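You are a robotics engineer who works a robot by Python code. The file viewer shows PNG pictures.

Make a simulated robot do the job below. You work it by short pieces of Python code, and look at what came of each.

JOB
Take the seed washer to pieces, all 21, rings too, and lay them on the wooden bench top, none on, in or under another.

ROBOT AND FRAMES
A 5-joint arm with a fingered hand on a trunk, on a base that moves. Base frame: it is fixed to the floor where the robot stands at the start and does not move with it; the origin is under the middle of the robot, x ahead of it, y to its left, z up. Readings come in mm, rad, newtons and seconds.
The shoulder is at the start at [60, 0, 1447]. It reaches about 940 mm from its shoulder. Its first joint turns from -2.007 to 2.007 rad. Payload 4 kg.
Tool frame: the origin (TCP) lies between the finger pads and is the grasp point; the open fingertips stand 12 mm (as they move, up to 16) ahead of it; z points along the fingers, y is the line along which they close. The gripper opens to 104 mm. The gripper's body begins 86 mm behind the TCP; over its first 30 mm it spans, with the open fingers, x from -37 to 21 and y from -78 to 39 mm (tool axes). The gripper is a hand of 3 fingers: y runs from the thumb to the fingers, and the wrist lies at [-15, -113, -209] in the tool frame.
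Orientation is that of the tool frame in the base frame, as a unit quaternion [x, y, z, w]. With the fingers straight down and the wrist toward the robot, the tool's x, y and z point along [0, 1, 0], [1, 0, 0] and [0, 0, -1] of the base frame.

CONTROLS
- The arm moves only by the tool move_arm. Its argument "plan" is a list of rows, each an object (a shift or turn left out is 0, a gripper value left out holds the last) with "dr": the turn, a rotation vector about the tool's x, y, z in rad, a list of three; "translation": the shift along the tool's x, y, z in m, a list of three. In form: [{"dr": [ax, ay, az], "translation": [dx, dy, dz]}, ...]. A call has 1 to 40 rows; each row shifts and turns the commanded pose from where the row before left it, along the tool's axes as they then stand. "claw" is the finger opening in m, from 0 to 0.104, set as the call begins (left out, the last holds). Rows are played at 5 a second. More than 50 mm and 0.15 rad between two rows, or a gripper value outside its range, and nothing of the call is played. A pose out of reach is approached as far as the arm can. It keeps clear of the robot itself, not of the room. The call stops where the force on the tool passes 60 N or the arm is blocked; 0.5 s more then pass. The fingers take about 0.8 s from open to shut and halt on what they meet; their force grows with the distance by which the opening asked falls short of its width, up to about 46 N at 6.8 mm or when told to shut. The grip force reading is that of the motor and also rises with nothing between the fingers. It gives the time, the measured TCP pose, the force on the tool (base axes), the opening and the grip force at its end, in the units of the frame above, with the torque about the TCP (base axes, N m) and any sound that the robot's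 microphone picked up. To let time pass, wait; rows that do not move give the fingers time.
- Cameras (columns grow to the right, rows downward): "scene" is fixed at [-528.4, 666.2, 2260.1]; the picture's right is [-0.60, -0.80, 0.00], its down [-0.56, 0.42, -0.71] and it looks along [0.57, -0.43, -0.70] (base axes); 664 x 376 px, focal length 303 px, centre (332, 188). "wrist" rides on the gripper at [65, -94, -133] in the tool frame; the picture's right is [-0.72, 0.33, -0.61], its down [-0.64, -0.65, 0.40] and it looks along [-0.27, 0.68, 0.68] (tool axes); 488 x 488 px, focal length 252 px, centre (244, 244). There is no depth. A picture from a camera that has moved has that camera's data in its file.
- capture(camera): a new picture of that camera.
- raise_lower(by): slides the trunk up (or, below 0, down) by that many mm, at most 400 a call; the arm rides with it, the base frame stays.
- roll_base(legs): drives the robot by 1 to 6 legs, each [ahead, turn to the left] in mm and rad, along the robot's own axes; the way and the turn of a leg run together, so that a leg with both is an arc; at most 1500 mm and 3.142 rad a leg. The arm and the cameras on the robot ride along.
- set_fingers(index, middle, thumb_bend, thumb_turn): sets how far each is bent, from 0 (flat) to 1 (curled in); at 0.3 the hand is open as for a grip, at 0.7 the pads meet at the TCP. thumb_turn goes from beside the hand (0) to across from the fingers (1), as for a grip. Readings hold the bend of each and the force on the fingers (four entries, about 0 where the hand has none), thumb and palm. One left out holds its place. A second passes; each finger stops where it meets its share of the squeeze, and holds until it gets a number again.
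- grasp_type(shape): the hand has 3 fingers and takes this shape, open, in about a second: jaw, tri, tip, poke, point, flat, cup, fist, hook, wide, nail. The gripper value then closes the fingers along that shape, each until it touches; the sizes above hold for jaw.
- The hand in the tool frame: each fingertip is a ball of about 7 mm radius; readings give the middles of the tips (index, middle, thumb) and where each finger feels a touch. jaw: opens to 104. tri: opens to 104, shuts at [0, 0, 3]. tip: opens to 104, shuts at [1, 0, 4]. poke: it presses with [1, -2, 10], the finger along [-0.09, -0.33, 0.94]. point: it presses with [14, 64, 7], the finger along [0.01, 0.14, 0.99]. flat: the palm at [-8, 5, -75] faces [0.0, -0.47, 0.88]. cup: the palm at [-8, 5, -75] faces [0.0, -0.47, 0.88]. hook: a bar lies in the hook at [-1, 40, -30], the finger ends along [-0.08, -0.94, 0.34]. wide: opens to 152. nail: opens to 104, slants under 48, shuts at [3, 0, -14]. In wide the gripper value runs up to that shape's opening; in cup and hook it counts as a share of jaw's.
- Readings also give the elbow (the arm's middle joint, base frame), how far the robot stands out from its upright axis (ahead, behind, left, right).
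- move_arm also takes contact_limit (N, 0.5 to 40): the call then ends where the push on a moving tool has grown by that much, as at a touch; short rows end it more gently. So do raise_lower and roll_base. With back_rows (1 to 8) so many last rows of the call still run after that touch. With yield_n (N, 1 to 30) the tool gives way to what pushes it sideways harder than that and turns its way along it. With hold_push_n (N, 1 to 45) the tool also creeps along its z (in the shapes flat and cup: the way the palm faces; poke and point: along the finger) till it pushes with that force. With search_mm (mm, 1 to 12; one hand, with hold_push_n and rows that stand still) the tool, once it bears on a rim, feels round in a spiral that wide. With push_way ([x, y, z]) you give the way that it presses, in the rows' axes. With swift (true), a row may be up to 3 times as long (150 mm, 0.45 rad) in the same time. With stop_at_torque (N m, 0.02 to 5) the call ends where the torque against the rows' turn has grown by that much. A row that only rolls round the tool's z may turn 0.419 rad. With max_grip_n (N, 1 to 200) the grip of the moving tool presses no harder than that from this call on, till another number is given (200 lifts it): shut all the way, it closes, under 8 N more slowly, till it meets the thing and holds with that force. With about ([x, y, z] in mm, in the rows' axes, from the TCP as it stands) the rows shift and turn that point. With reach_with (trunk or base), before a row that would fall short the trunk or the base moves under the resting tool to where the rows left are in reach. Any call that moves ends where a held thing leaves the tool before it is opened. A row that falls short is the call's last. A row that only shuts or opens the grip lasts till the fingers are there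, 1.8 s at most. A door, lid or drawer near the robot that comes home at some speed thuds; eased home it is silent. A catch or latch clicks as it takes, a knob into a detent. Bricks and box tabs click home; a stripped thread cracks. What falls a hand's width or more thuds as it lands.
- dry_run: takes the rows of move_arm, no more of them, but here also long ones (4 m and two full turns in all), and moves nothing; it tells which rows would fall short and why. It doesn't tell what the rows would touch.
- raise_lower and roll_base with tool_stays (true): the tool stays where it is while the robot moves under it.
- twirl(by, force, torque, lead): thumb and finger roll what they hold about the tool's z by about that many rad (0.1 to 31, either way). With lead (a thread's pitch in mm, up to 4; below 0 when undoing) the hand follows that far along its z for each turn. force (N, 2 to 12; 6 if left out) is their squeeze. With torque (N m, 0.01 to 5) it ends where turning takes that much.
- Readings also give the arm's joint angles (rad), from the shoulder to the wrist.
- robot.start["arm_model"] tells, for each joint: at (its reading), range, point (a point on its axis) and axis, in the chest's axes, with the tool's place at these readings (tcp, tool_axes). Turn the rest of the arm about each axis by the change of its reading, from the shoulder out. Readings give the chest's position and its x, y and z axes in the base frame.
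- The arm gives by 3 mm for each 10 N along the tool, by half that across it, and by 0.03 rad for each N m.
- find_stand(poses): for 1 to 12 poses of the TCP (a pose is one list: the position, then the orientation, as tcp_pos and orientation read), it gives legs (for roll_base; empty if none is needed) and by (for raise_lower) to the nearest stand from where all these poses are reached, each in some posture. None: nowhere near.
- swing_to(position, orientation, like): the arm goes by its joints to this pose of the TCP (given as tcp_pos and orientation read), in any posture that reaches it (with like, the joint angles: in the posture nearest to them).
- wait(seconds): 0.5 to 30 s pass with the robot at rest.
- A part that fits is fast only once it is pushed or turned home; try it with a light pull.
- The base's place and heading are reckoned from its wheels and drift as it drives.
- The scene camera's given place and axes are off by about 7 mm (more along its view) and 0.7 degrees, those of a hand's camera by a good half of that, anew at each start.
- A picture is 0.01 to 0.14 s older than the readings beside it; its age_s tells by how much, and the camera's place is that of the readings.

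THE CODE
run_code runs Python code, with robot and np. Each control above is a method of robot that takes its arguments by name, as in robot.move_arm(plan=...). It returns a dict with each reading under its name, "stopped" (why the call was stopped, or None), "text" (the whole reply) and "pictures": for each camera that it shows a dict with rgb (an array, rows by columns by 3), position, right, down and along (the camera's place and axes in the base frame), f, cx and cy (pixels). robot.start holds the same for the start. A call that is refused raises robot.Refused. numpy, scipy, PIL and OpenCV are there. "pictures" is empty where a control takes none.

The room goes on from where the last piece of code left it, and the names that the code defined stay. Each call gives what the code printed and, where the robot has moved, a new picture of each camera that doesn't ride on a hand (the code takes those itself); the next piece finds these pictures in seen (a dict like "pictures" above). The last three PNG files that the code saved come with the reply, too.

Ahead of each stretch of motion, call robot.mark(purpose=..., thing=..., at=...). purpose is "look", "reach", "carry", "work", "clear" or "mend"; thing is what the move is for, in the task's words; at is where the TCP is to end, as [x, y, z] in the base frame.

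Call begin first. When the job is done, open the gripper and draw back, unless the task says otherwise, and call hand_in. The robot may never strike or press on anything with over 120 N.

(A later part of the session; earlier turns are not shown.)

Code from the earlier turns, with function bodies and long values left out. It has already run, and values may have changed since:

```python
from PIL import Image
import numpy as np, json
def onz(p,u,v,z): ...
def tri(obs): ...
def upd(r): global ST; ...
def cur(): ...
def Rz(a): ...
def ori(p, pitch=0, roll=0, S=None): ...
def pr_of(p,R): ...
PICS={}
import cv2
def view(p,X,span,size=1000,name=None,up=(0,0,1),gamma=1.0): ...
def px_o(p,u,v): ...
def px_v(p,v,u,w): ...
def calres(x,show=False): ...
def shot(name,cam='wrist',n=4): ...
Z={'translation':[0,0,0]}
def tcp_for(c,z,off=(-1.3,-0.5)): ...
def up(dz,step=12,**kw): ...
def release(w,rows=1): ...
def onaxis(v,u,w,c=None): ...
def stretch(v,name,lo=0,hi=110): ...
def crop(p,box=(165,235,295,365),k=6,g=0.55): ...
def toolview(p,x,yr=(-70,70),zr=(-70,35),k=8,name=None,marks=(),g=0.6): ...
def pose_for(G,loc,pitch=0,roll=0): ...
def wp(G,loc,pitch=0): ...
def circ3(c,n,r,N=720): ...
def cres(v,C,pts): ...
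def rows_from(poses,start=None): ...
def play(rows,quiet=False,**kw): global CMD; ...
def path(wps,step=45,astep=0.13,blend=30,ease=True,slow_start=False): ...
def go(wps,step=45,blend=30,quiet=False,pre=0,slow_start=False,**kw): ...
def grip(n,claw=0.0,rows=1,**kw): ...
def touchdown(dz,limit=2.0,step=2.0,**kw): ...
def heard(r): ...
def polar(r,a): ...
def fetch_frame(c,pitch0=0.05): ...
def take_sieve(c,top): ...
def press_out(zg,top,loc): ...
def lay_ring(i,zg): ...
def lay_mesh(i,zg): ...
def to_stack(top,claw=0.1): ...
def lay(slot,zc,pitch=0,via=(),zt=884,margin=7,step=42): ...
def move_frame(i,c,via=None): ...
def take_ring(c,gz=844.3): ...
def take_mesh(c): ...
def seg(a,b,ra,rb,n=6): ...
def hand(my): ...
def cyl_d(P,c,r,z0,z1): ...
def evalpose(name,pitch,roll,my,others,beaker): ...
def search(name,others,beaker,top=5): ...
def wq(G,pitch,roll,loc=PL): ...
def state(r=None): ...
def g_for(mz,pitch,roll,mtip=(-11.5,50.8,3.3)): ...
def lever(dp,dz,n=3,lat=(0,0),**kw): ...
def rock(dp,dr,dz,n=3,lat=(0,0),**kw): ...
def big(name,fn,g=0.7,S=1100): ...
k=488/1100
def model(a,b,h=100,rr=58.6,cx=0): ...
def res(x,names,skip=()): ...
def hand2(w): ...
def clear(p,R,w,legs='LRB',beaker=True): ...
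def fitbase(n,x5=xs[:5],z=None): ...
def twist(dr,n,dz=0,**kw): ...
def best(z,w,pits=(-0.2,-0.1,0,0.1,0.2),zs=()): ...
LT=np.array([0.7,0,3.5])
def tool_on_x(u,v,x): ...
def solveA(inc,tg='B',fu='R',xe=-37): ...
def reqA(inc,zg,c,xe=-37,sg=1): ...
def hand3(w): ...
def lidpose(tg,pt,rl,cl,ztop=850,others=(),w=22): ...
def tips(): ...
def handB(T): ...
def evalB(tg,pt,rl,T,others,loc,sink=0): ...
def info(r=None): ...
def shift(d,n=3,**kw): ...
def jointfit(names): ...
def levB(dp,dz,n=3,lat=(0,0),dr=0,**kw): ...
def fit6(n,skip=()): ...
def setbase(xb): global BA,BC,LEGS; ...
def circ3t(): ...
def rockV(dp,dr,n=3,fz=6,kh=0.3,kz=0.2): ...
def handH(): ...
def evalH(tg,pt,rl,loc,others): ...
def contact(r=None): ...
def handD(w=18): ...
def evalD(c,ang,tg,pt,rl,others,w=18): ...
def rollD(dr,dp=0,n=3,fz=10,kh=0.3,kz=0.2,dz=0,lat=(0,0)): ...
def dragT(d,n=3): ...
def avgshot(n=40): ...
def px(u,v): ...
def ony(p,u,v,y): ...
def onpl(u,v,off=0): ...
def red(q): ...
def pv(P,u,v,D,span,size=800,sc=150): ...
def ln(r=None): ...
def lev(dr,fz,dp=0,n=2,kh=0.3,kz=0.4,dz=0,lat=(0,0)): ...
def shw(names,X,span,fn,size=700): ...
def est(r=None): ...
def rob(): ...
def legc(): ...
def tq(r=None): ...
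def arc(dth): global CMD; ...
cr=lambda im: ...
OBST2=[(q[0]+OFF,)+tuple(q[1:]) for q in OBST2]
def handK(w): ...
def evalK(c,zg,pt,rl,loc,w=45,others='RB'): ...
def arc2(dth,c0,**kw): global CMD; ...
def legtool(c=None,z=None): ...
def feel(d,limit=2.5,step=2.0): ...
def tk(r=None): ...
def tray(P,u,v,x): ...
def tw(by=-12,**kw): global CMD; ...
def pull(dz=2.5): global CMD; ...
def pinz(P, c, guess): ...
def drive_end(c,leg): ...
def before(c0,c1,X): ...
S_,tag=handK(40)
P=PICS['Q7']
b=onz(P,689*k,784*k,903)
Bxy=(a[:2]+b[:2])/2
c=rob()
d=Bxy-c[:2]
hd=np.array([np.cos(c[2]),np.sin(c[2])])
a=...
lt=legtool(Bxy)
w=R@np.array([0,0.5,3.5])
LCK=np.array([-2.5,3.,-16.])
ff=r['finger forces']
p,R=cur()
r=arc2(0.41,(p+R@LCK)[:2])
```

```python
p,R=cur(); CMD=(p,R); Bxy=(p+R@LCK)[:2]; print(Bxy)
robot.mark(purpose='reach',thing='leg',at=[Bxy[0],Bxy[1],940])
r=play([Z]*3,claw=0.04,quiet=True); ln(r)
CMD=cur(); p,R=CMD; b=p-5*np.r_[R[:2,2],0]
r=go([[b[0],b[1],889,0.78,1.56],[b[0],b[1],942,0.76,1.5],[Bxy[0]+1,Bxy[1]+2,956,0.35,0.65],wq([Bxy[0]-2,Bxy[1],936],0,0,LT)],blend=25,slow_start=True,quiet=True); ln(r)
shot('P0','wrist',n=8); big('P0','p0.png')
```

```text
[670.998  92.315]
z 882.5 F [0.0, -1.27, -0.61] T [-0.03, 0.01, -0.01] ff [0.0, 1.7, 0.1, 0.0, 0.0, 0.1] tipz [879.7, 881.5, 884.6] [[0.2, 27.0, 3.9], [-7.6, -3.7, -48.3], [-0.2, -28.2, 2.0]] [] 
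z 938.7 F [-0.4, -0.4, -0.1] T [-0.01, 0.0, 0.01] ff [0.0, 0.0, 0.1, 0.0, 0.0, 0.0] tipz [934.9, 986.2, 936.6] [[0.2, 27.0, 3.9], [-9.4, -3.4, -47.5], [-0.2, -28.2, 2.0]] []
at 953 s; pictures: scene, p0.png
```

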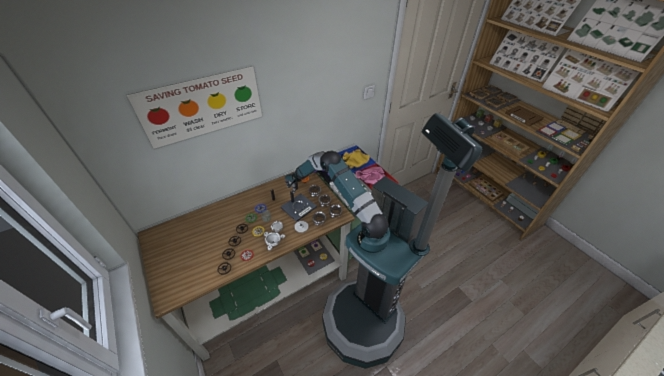

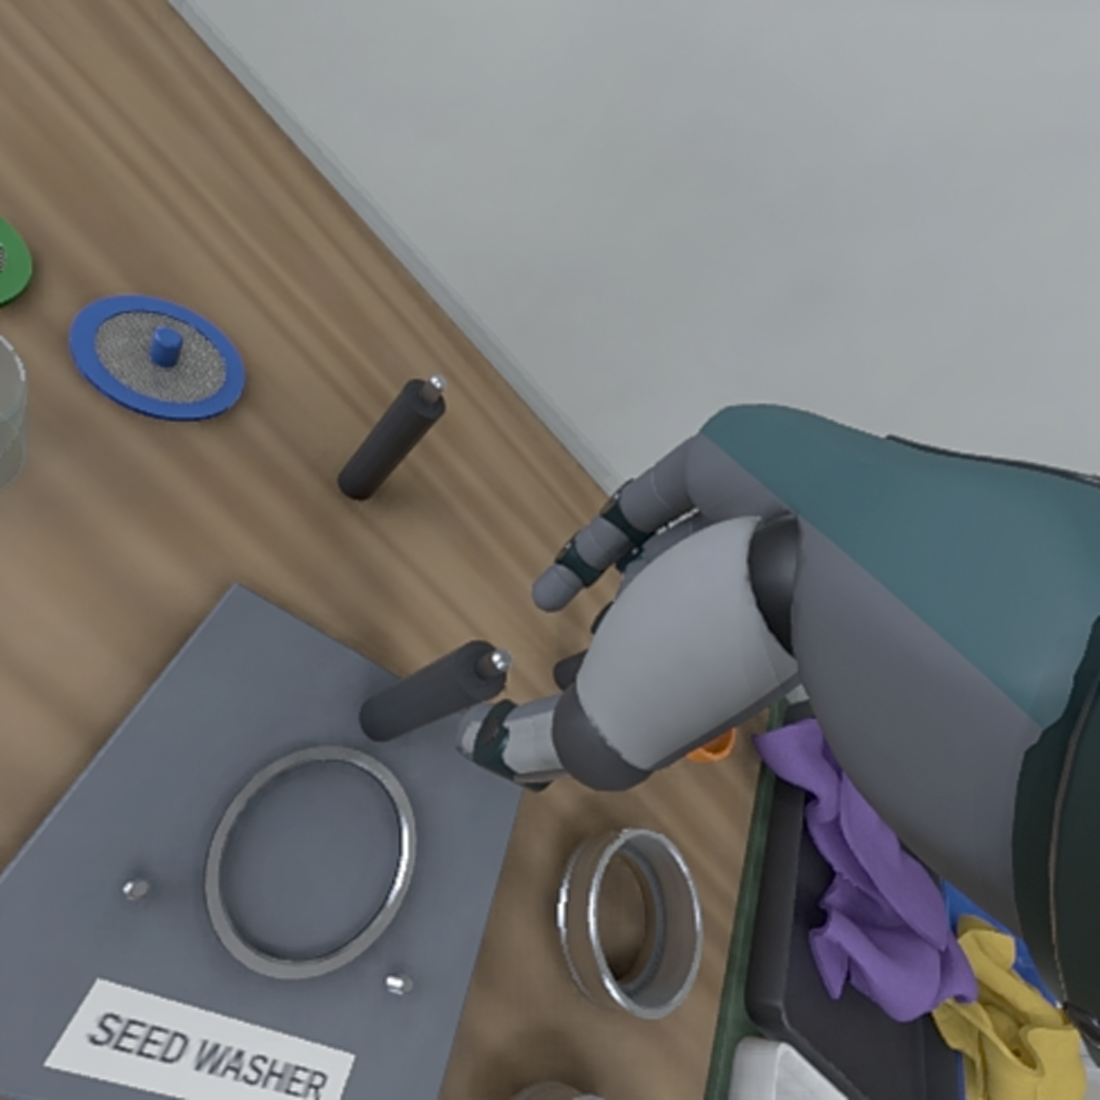

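```python
P=PICS['P0']; cB=onz(P,502*k,658*k,918.5)[:2]; Lst=onz(P,438*k,381*k,897.5); print(cB,'L',Lst,'R',onz(P,569*k,672*k,800),'corner',onz(P,237*k,584*k,821))
G=np.r_[cB+[0,-0.2],893]
robot.mark(purpose='reach',thing='leg',at=G.tolist())
CMD=cur()
r=go([wq([G[0],G[1],924],0,0,(0.2,0,3.7)),wq(G,0,0,(0.2,0,3.7))],step=16,blend=6,claw=0.032,max_grip_n=10,quiet=True); info(r)
PICS['A0']=avgshot(8); z0=pinz(PICS['A0'],cB-[1,0],918); print(z0)
robot.mark(purpose='work',thing='leg, unscrewed',at=G.tolist())
r=tw(-12,force=10)
PICS['A1']=avgshot(8); print(pinz(PICS['A1'],cB-[1,0],919)); shw(['A0','A1'],np.r_[cB,868],135,'p1.png',700)
```

```text
[672.877  91.216] L [776.66  177.798 897.5  ] R [781.002   1.339 800.   ] corner [678.148 176.374 821.   ]
pinch [672.1  90.1 893.9] pr [0.006 0.001] F [1.2, 0.1, 0.2] T [-0.03, 0.0, 0.02] ff [0.0, 0.0, 0.0, 0.0, 0.0, 0.1] [] 
    tips [[695.2, 90.6, 893.8], [669.0, 79.7, 944.9], [648.4, 87.8, 894.5]] [[-0.2, 23.1, 3.7], [-9.4, -3.4, -47.5], [-0.2, -23.8, 2.8]] [0.57, 0.93, 0.58, 1.0]
916.9
['time_s: 981.4', 'tcp_pos: [671.9, 89.7, 897.6]', 'contact_force: [0.2, 0.1, -0.4]', 'mean force: [0.8, 0.06, 0.0]', 'ft_torque: [0.0, -0.02, 0.02]', 'gripper_width: 23.0', 'grip_force: 0.0', 'bend: [0.6, 0.96, 0.64, 1.0]', 'finger forces: [0.1, 0.0, 0.0, 0.0, 0.0, 0.0]', 'fingertips: [[7.3, 19.9, 3.7], [-8.0, -2.9, -51.1], [-5.7, -17.8, 3.0]]', 'fingers rolled: -8.221', 'strokes: 12']
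918.8
at 981 s; pictures: scene, p1.png
```

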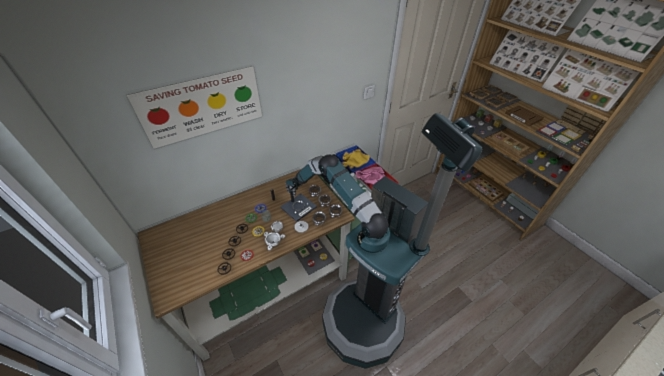

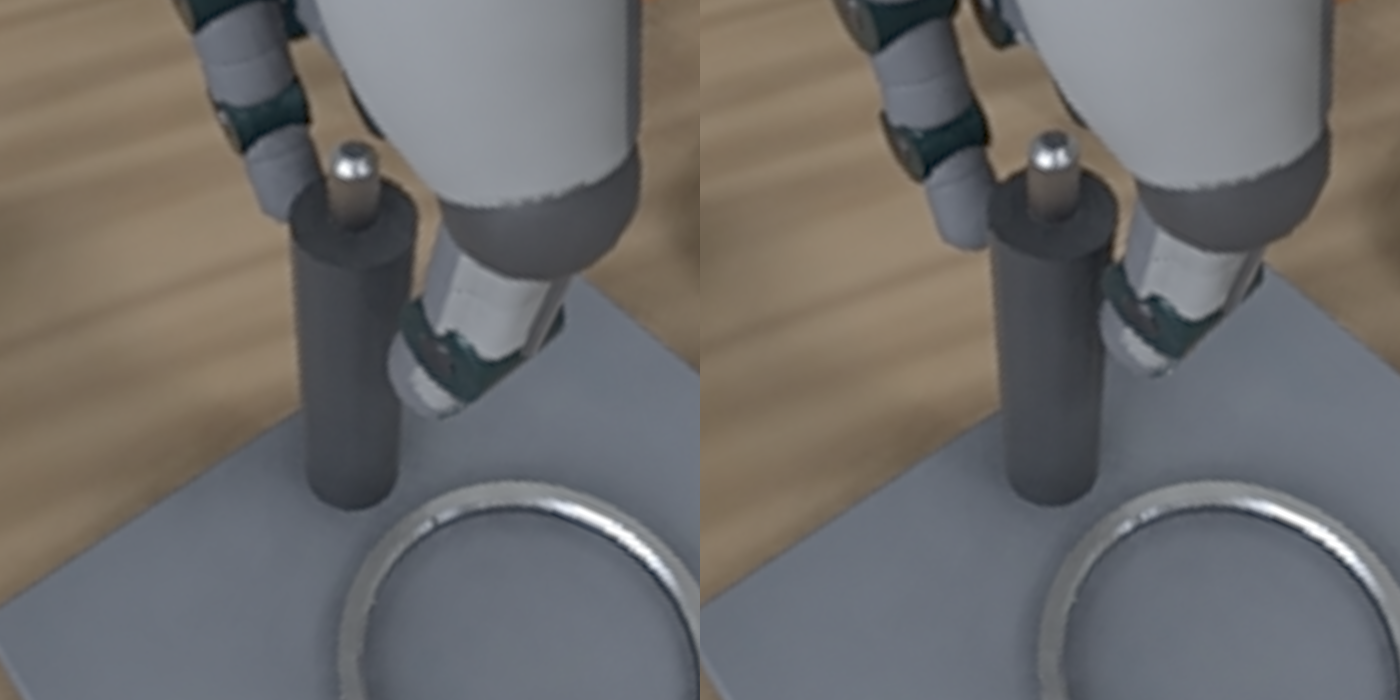

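```python
r=tw(-8.4,force=10)
PICS['A2']=avgshot(8); print(pinz(PICS['A2'],cB-[1,0],920))
CMD=cur(); r=grip(9,rows=2); CMD=cur(); zg=CMD[0][2]
robot.mark(purpose='carry',thing='leg',at=[775,88,872])
p,R=CMD
r=play(rows_from([(p+[0,0,d],R) for d in (2,5,9,14)]),quiet=True,contact_limit=4); ln(r)
```

```text
['time_s: 1008.0', 'tcp_pos: [671.9, 89.7, 897.6]', 'contact_force: [-0.4, 0.0, 0.9]', 'mean force: [-0.02, -0.46, 0.12]', 'ft_torque: [0.02, 0.02, 0.02]', 'gripper_width: 27.8', 'grip_force: 0.0', 'bend: [0.59, 0.95, 0.61, 1.0]', 'finger forces: [0.0, 0.0, 0.0, 0.1, 0.0, 0.1]', 'fingertips: [[4.8, 20.5, 3.6], [-7.4, -3.4, -49.7], [-3.8, -18.9, 3.2]]', 'fingers rolled: -8.255', 'strokes: 12']
921.4
{'time_s': 1009.5, 'stopped': None, 'tcp_pos': [672.0, 89.9, 897.5], 'contact_force': [0.6, 0.4, -0.4], 'ft_torque': [-0.03, -0.02, -0.02], 'gripper_width': 16.4, 'grip_force': 8.5, 'finger forces': [8.2, 0.1, 0.1, 0.0, 8.0, 0.0]}
   tips [[0.2, 15.6, 4.5], [-8.8, -2.9, -52.9], [0.1, -14.8, 3.4]] touch [[-0.1, 11.1, 4.6], None, [-1.0, -10.3, 3.4]]
z 910.6 F [0.8, 0.7, -1.2] T [-0.01, 0.0, -0.02] ff [8.8, 0.0, 0.0, 0.1, 8.7, 0.0] tipz [906.3, 969.9, 907.9] [[-0.5, 14.7, 4.3], [-8.6, -2.3, -59.3], [0.9, -15.2, 2.7]] []
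at 1011 s; pictures: scene
```

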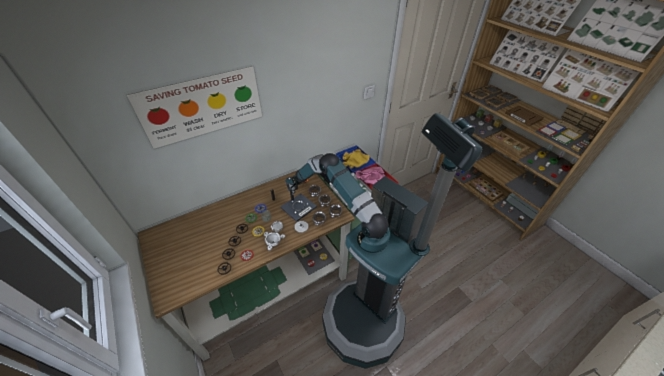

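```python
zb=800+(zg-825.3); p=CMD[0]
r=go([[p[0],p[1],930,0,0],[773,88,926,0,0],[773,88,zb+7,0,0]],blend=18,step=28,quiet=True); ln(r)
r=touchdown(12,limit=2,step=1.5,quiet=True); ln(r)
shot('P2','wrist',n=6); big('P2','p2.png')
```

```text
z 879.0 F [0.4, -0.1, 0.0] T [0.0, -0.02, 0.0] ff [8.6, 0.0, 0.1, 0.1, 8.6, 0.0] tipz [874.7, 938.4, 876.3] [[-0.5, 14.7, 4.3], [-8.6, -2.3, -59.3], [0.9, -15.2, 2.7]] [] 
{'time_s': 1014.5, 'stopped': "stopped in row 7: the force on the tool changed by as much as was asked; the commanded pose now lies on the row's line, as far along as the tool got", 'tcp_pos': [773.5, 88.4, 872.1], 'contact_force': [-0.2, -0.5, 1.0], 'ft_torque': [0.0, 0.02, 0.02], 'gripper_width': 18.4, 'grip_force': 8.9, 'finger forces': [8.7, 0.1, 0.0, 0.0, 8.7, 0.1]}
   err [0.255 0.155 4.97 ] tips [[0.9, 16.3, 3.9], [-8.6, -2.3, -59.3], [-0.7, -15.3, 2.0]] touch [[1.5, 10.4, 3.4], None, [-0.8, -9.5, 1.7]] 
z 872.1 F [-0.2, -0.5, 1.0] T [0.0, 0.02, 0.02] ff [8.7, 0.1, 0.0, 0.0, 8.7, 0.1] tipz [868.2, 931.4, 870.1] [[0.9, 16.3, 3.9], [-8.6, -2.3, -59.3], [-0.7, -15.3, 2.0]] [] stopped in row 7: the force on the tool changed by as much as was asked; the commanded pose now lies on the row's line, as far along as the tool got
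at 1015 s; pictures: scene, p2.png
```

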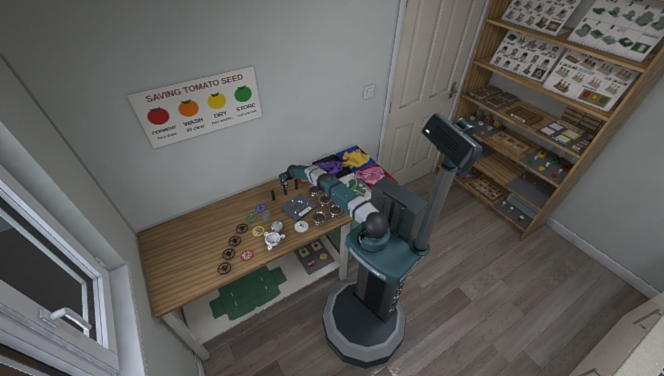

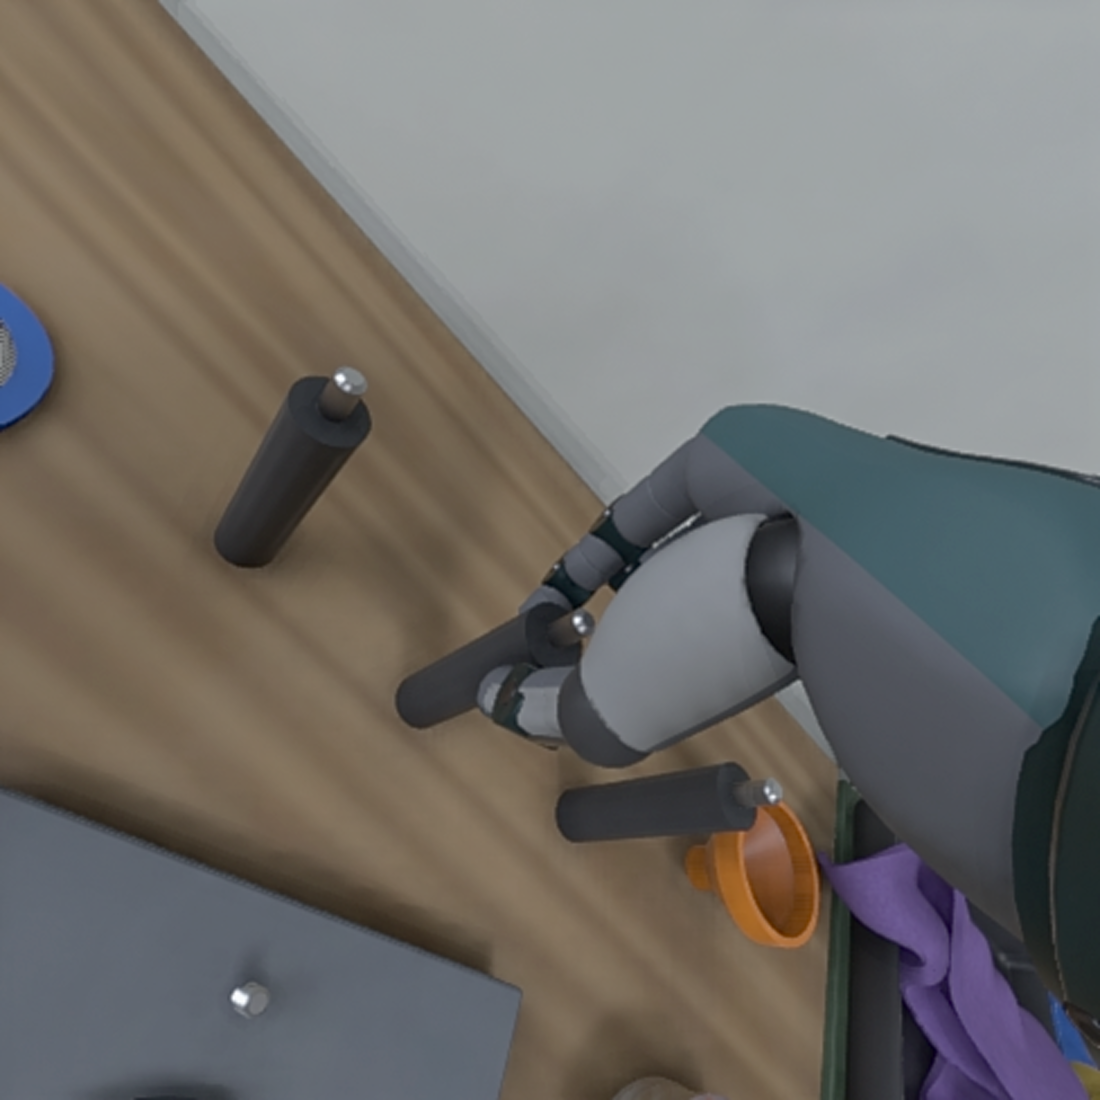

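```python
robot.mark(purpose='clear',thing='leg',at=[450,150,1130])
CMD=cur(); p=CMD[0]
r=play([Z]*2,claw=0.046,quiet=True); r=upd(robot.wait(seconds=0.5)) if r['gripper_width']<30 else r; ln(r)
r=go([[p[0]-1,p[1],965,0,0],[450,150,1130,-0.3,0]],blend=35,slow_start=True,claw=0.06,quiet=True); ln(r)
F1=avgshot(12); PICS['F1']=F1; big('F1','f1.png')
F0=shot('F0','scene',n=16)
im=F0['rgb'][160:300,190:400]; Image.fromarray(cv2.resize((255*(im/255.)**0.75).astype(np.uint8),None,fx=8,fy=8,interpolation=cv2.INTER_CUBIC)).save('f0.png')
```

```text
z 872.6 F [-0.08, -0.02, 0.61] T [0.01, -0.03, 0.02] ff [0.0, 0.1, 0.0, 0.1, 0.0, 0.0] tipz [868.3, 919.4, 870.1] [[-0.7, 29.9, 4.3], [-8.3, -4.5, -46.8], [-0.2, -31.3, 2.5]] [] 
z 1133.6 F [-0.2, 0.3, -0.2] T [-0.05, 0.02, -0.01] ff [0.1, 0.0, 0.0, 0.0, 0.0, 0.0] tipz [1118.4, 1179.6, 1142.1] [[0.9, 36.9, 4.4], [-8.3, -4.5, -46.8], [0.0, -38.0, 3.0]] []
at 1020 s; pictures: scene, f1.png, f0.png
```

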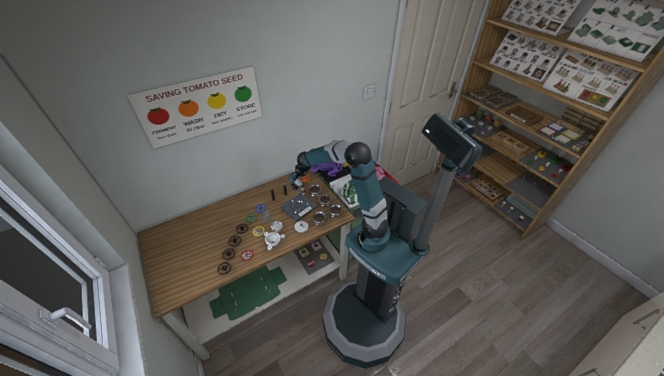

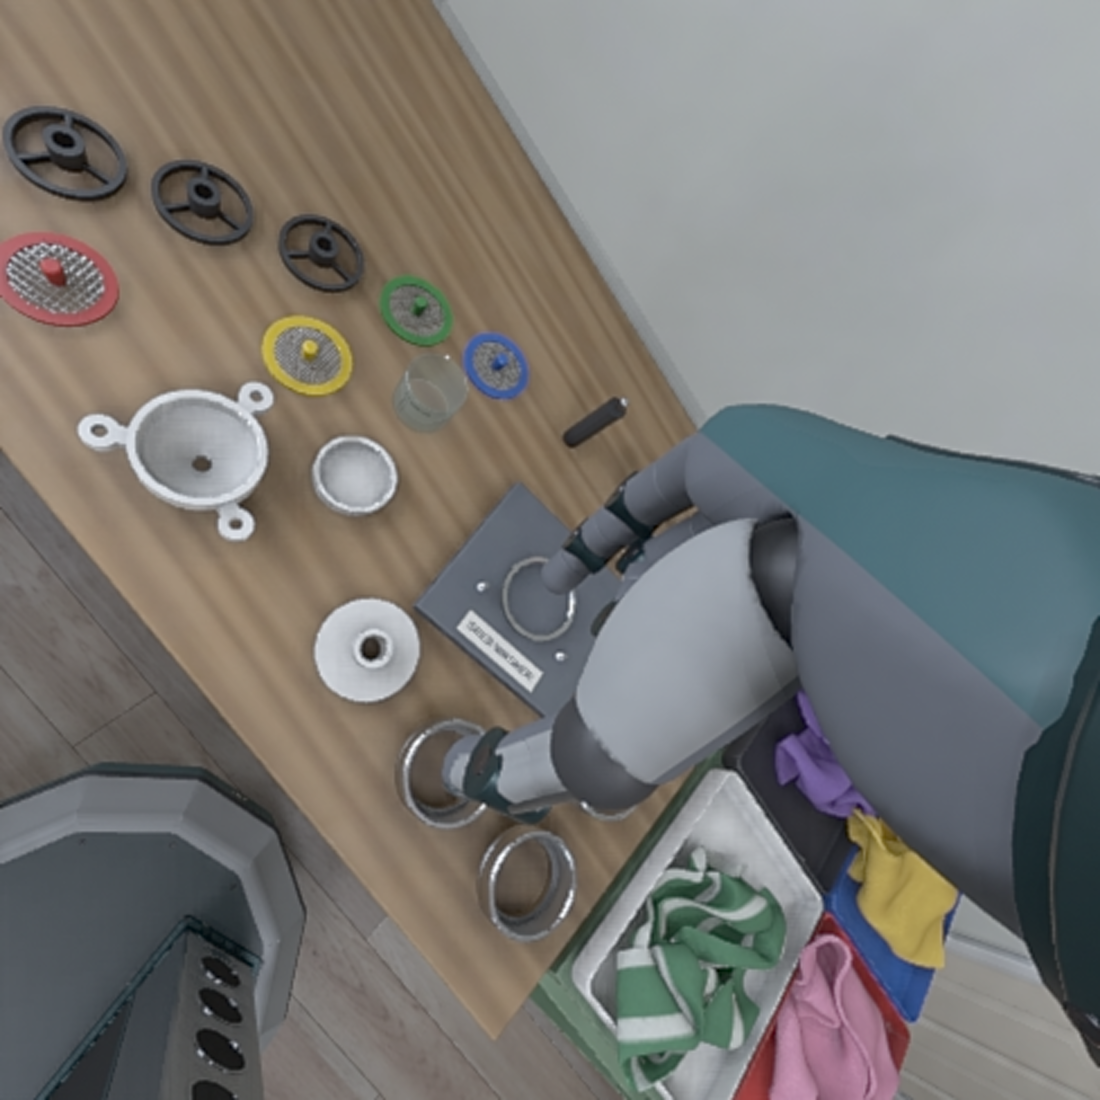

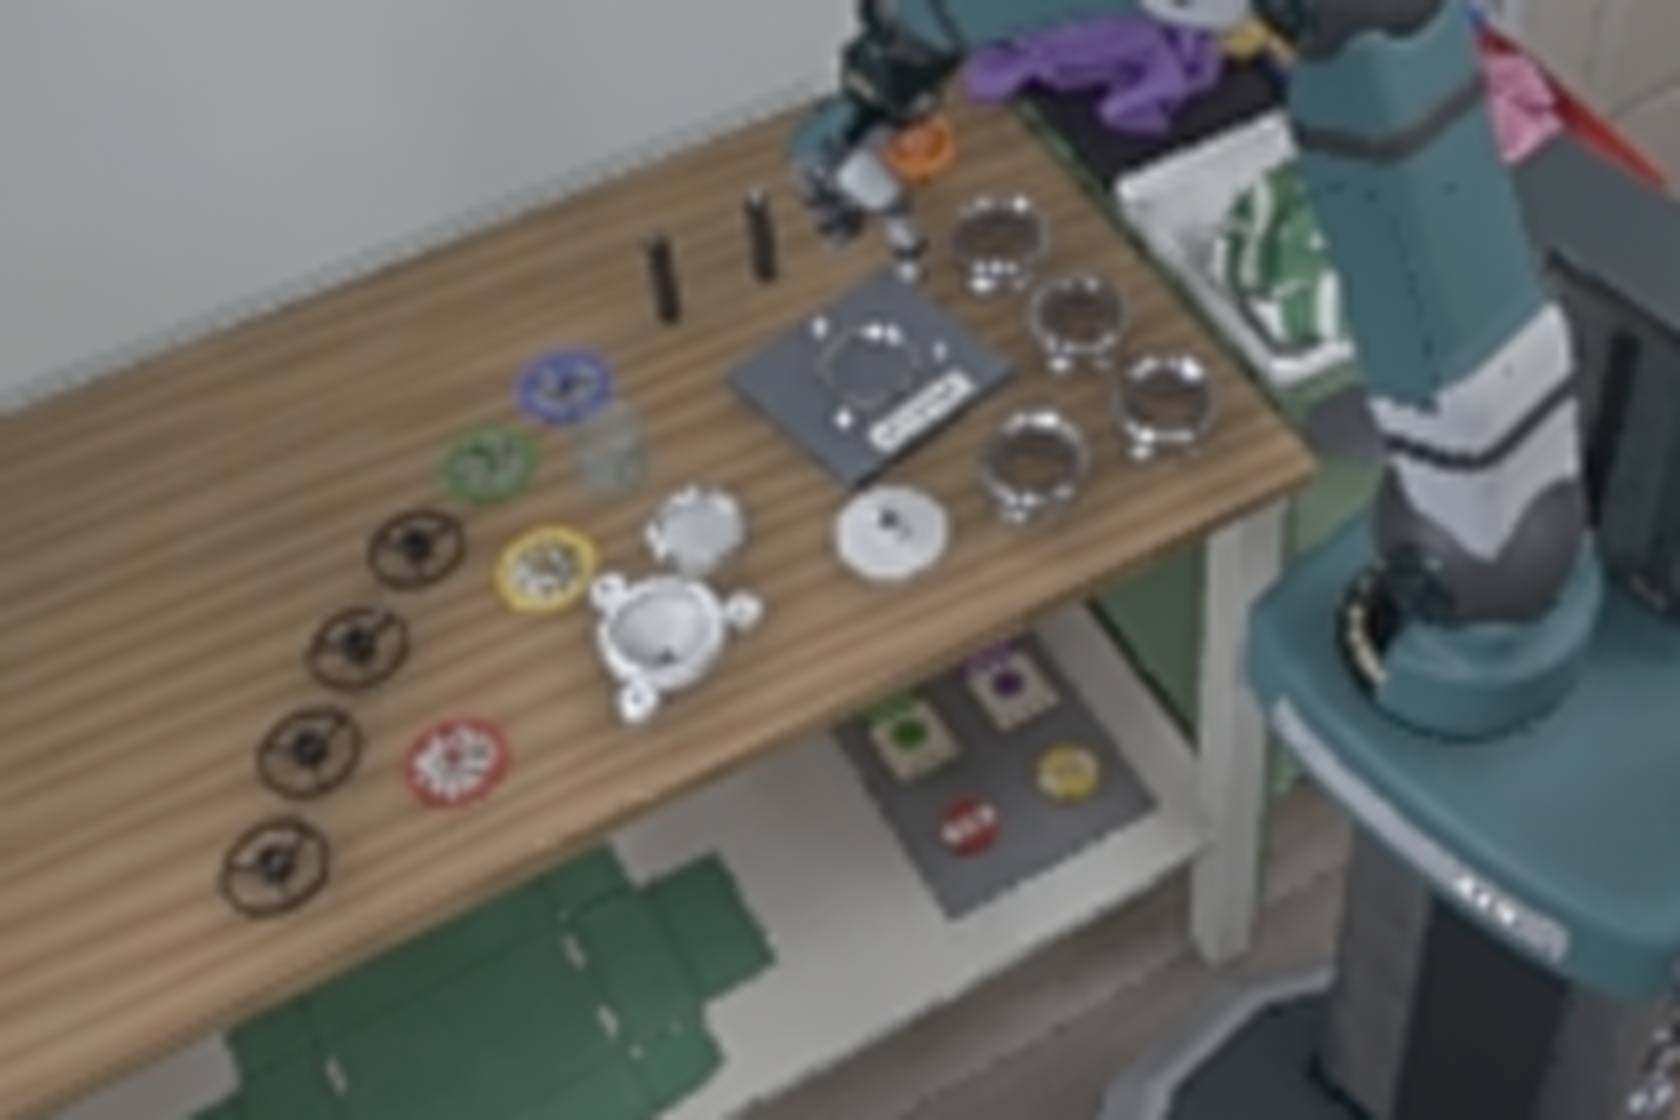

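```python
P=PICS['F1']
corner=onz(P,415*k,606*k,821); lid=onz(P,372*k,649*k,825)
rim=[onz(P,u*k,v*k,806) for u,v in ((367,599),(420,650),(367,702),(315,651),(404,613))]
A_=np.c_[2*np.array(rim)[:,:2],np.ones(5)]; s=np.linalg.lstsq(A_,(np.array(rim)[:,:2]**2).sum(1),rcond=None)[0]; rr=np.sqrt(s[2]+s[0]**2+s[1]**2)
print('corner',corner,'lid',lid,s[:2],rr,'gap',np.linalg.norm(corner[:2]-s[:2])-rr)
robot.mark(purpose='clear',thing='seed washer pieces',at=[380,60,1180])
r=go([[380,60,1180,-0.3,0]],quiet=True); ln(r)
F2=avgshot(10); PICS['F2']=F2; big('F2','f2.png')
F0=shot('F0','scene',n=16)
im=F0['rgb'][160:300,190:400]; Image.fromarray(cv2.resize((255*(im/255.)**0.75).astype(np.uint8),None,fx=8,fy=8,interpolation=cv2.INTER_CUBIC)).save('f3.png')
```

```text
corner [521.987 149.157 821.   ] lid [472.346 145.69  825.   ] [474.18  144.272] 41.73385826032636 gap 6.322800974956763
z 1183.0 F [-0.6, -0.4, 0.2] T [0.01, 0.0, -0.02] ff [0.0, 0.0, 0.1, 0.0, 0.0, 0.0] tipz [1167.9, 1229.0, 1191.4] [[0.9, 36.9, 4.4], [-8.3, -4.5, -46.8], [0.0, -38.0, 3.0]] []
at 1021 s; pictures: scene, f2.png, f3.png
```

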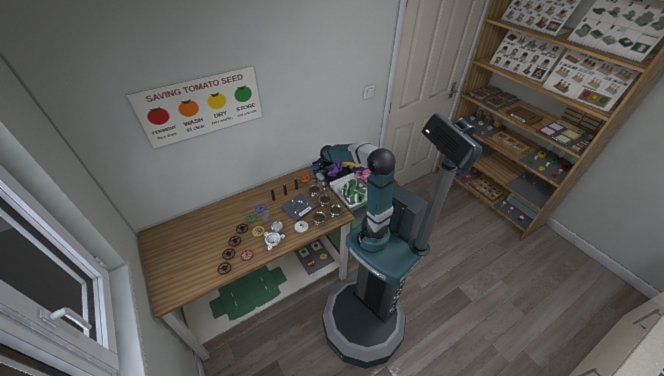

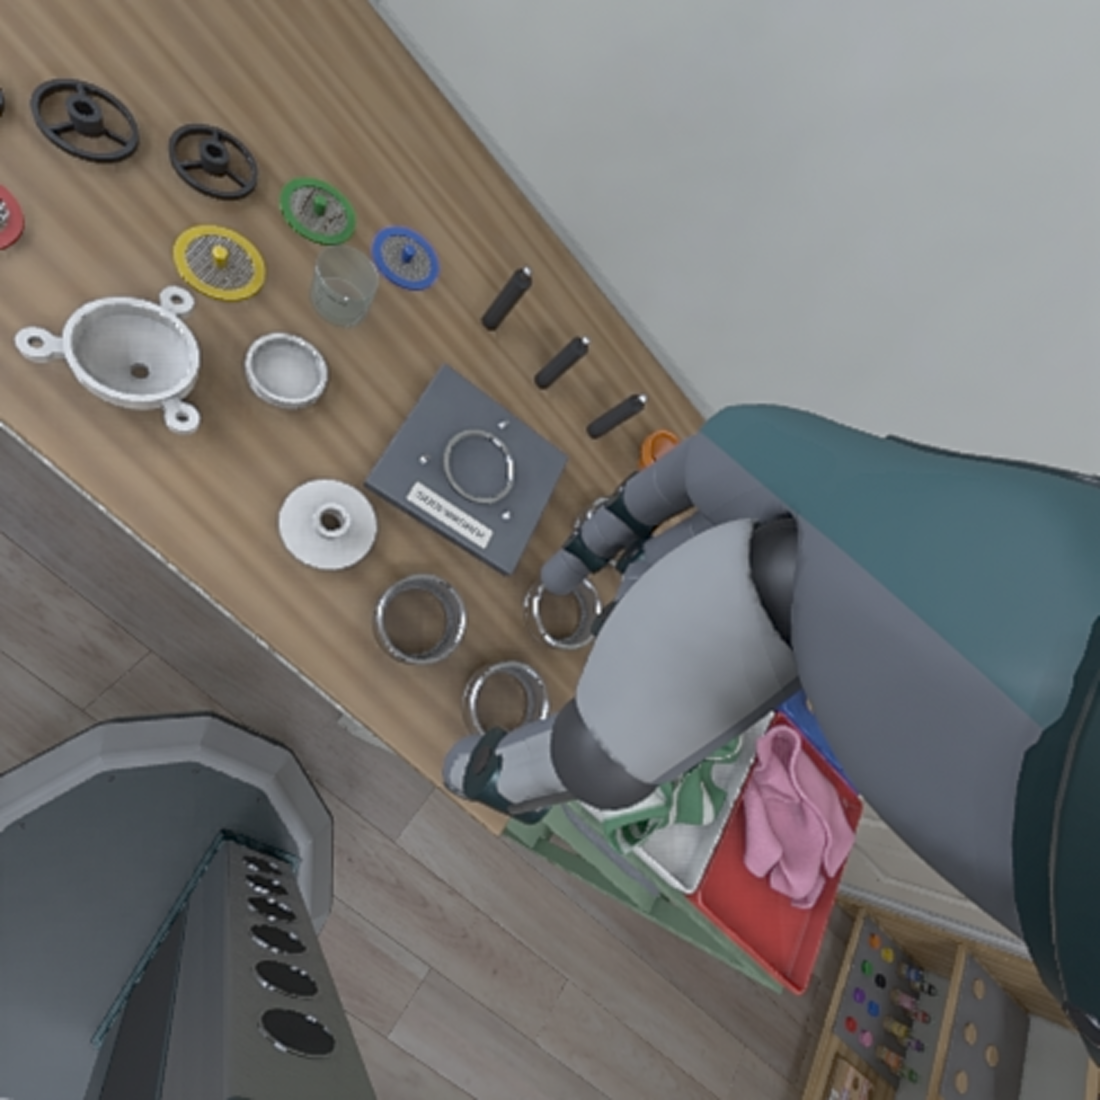

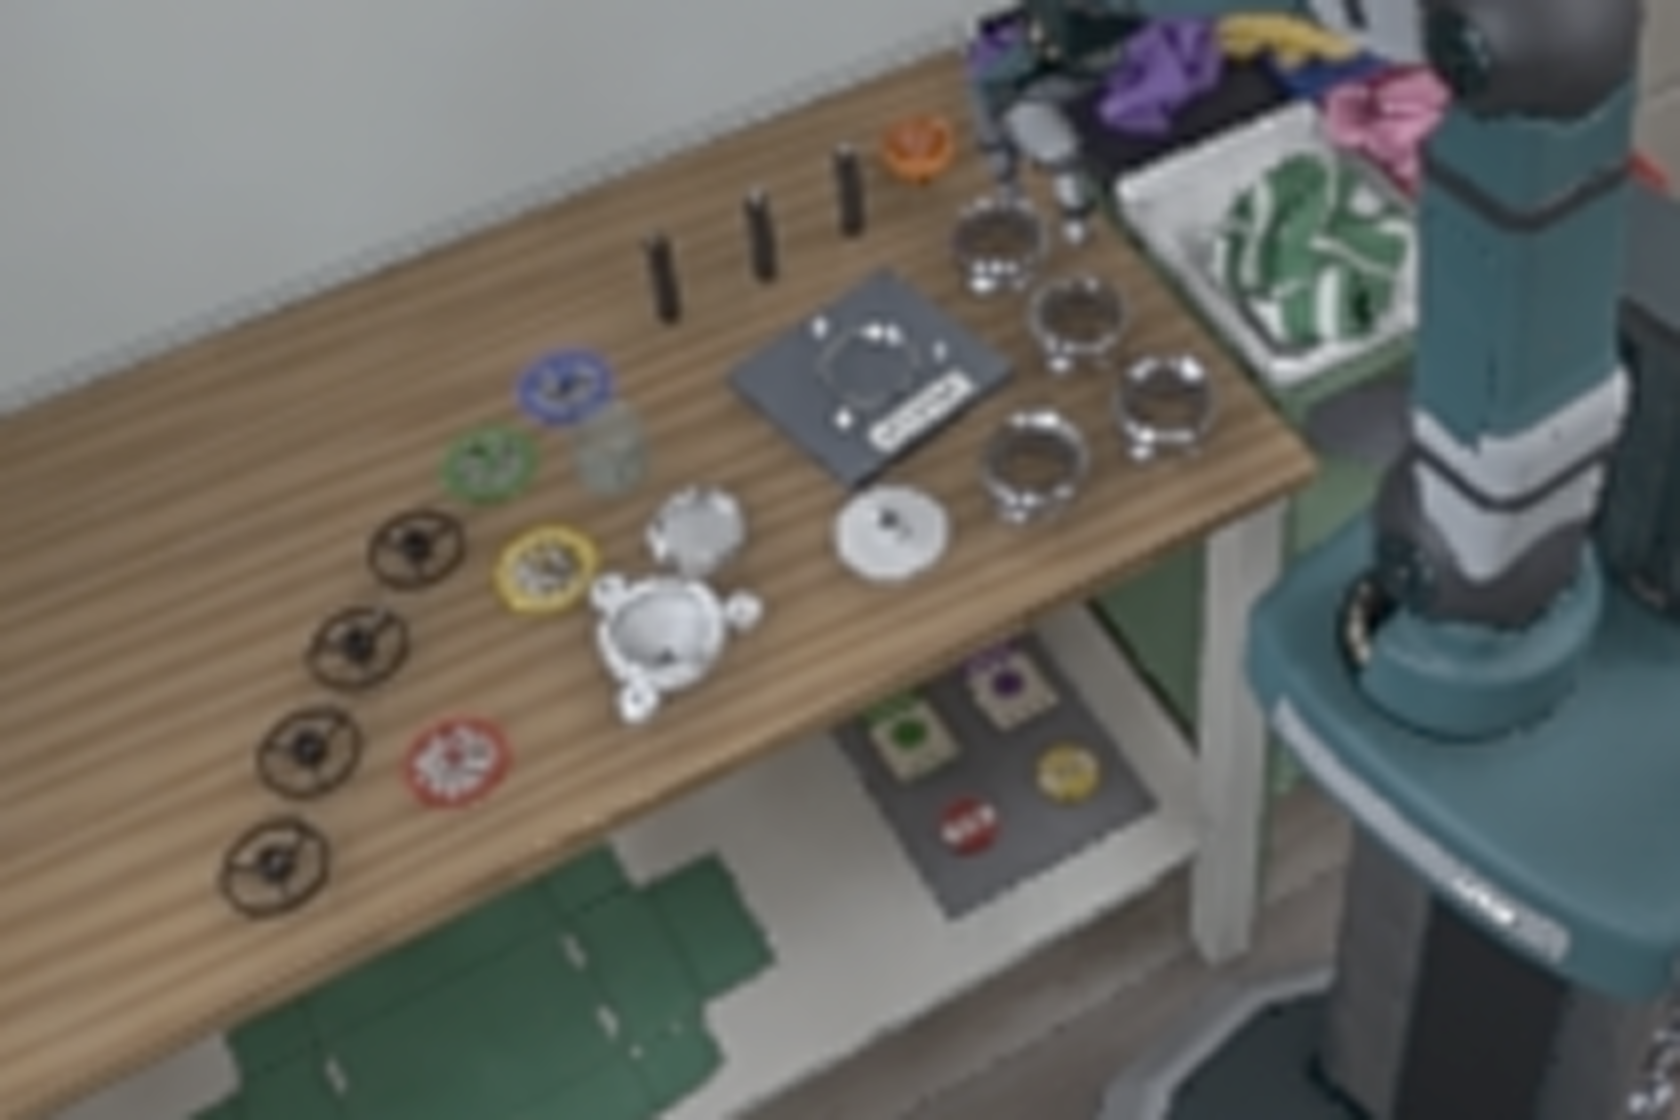

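```python
F1,F2=PICS['F1'],PICS['F2']
cn,e=tri([(F1,415*k,606*k),(F2,365*k,483*k)]); ld,e2=tri([(F1,372*k,649*k),(F2,333*k,520*k)])
print('corner',cn,e,'lid',ld,e2,'gap',np.linalg.norm(cn[:2]-ld[:2])-41.5)
lug1=tri([(F1,254*k,397*k),(F2,176*k,300*k)])[0]; lug2=tri([(F1,235*k,523*k),(F2,182*k,417*k)])[0]
ye=onz(F2,220*k,262*k,803); di=onz(F2,286*k,370*k,816); print(lug1,lug2,ye,di)
print('holder lug to yellow mesh',np.linalg.norm(lug1[:2]-ye[:2])-36-13,'to dish',min(np.linalg.norm(l[:2]-di[:2]) for l in (lug1,lug2))-33-13)
a=view(F1,(515,148,810),140,size=600)['rgb']; b=view(F2,(515,148,810),140,size=600)['rgb']
Image.fromarray((255*(np.clip(np.hstack([a,b]),0,255)/255)**0.8).astype(np.uint8)).save('f4.png')
im0=robot.start['pictures']['scene']['rgb']; Image.fromarray(cv2.resize(np.vstack([im0,F0['rgb']]),None,fx=2,fy=2,interpolation=cv2.INTER_CUBIC)).save('f5.png')
```

```text
corner [524.642 148.14  812.71 ] [0.2, 0.2] lid [473.146 145.156 825.567] [1.1, 1.1] gap 10.083192743653342
[523.426 348.908 841.996] [455.743 280.318 835.076] [595.878 373.133 803.   ] [554.773 265.298 816.   ]
holder lug to yellow mesh 27.39447475434723 to dish 43.29249625308104
at 1021 s; pictures: f4.png, f5.png
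```

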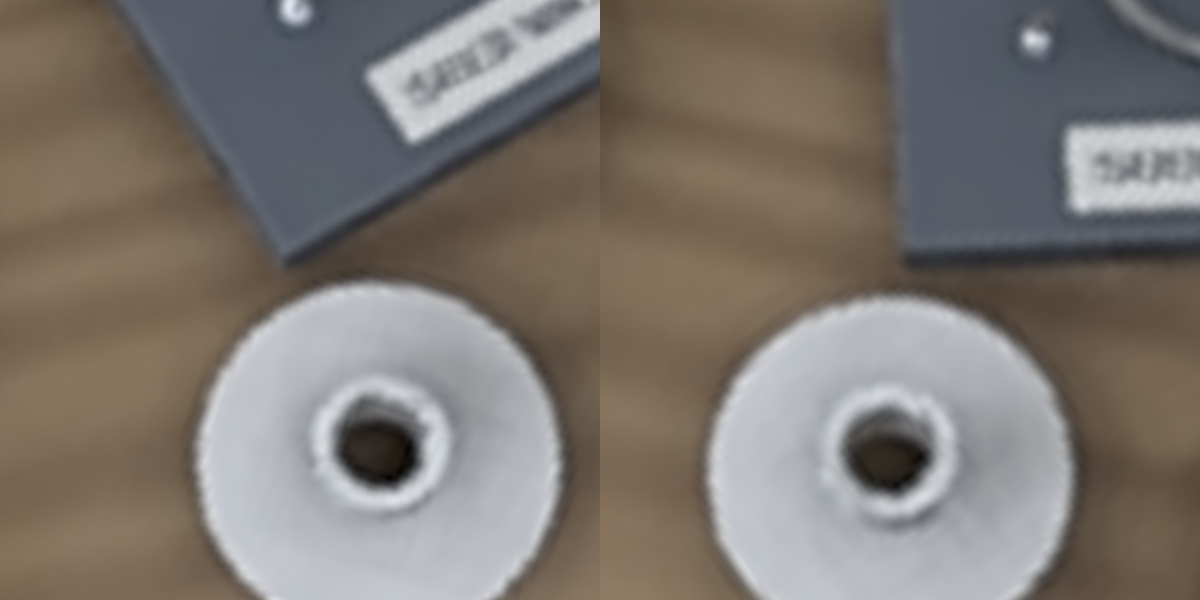

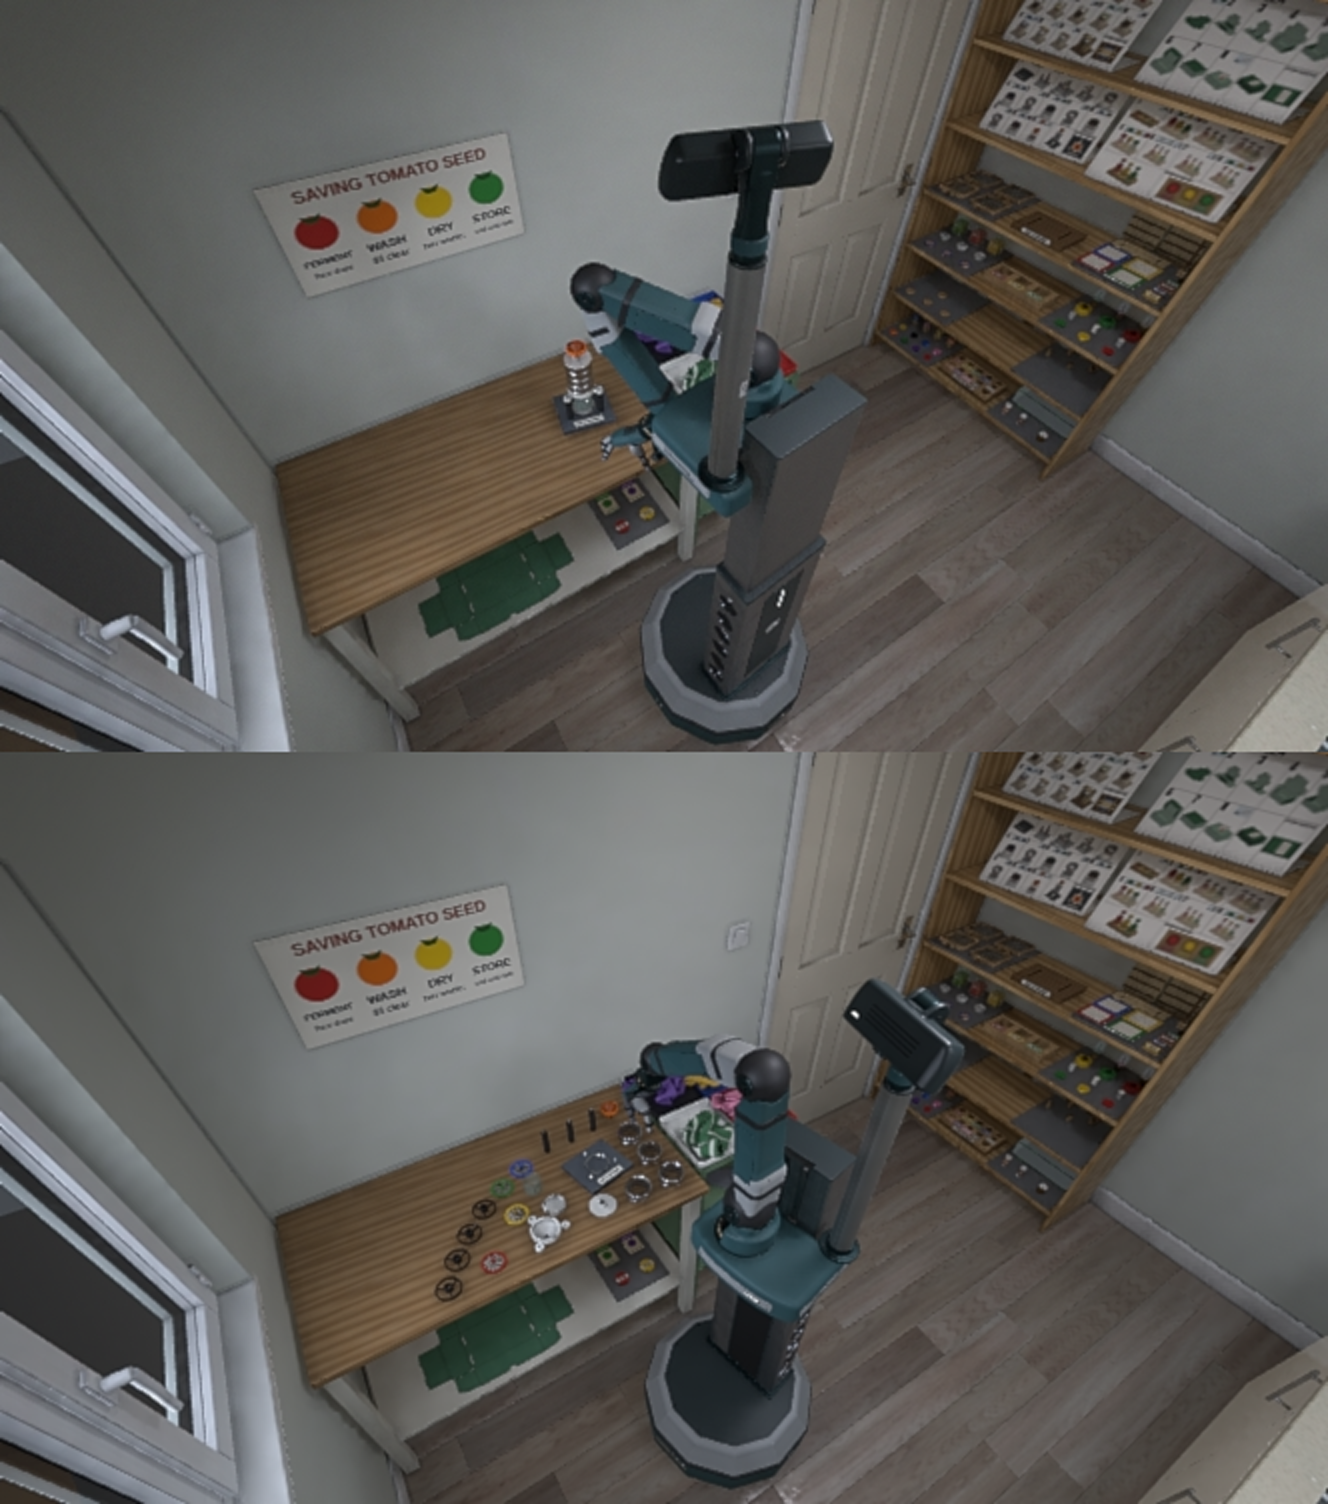

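Request:
hand_in()

```text
Handed in.
```

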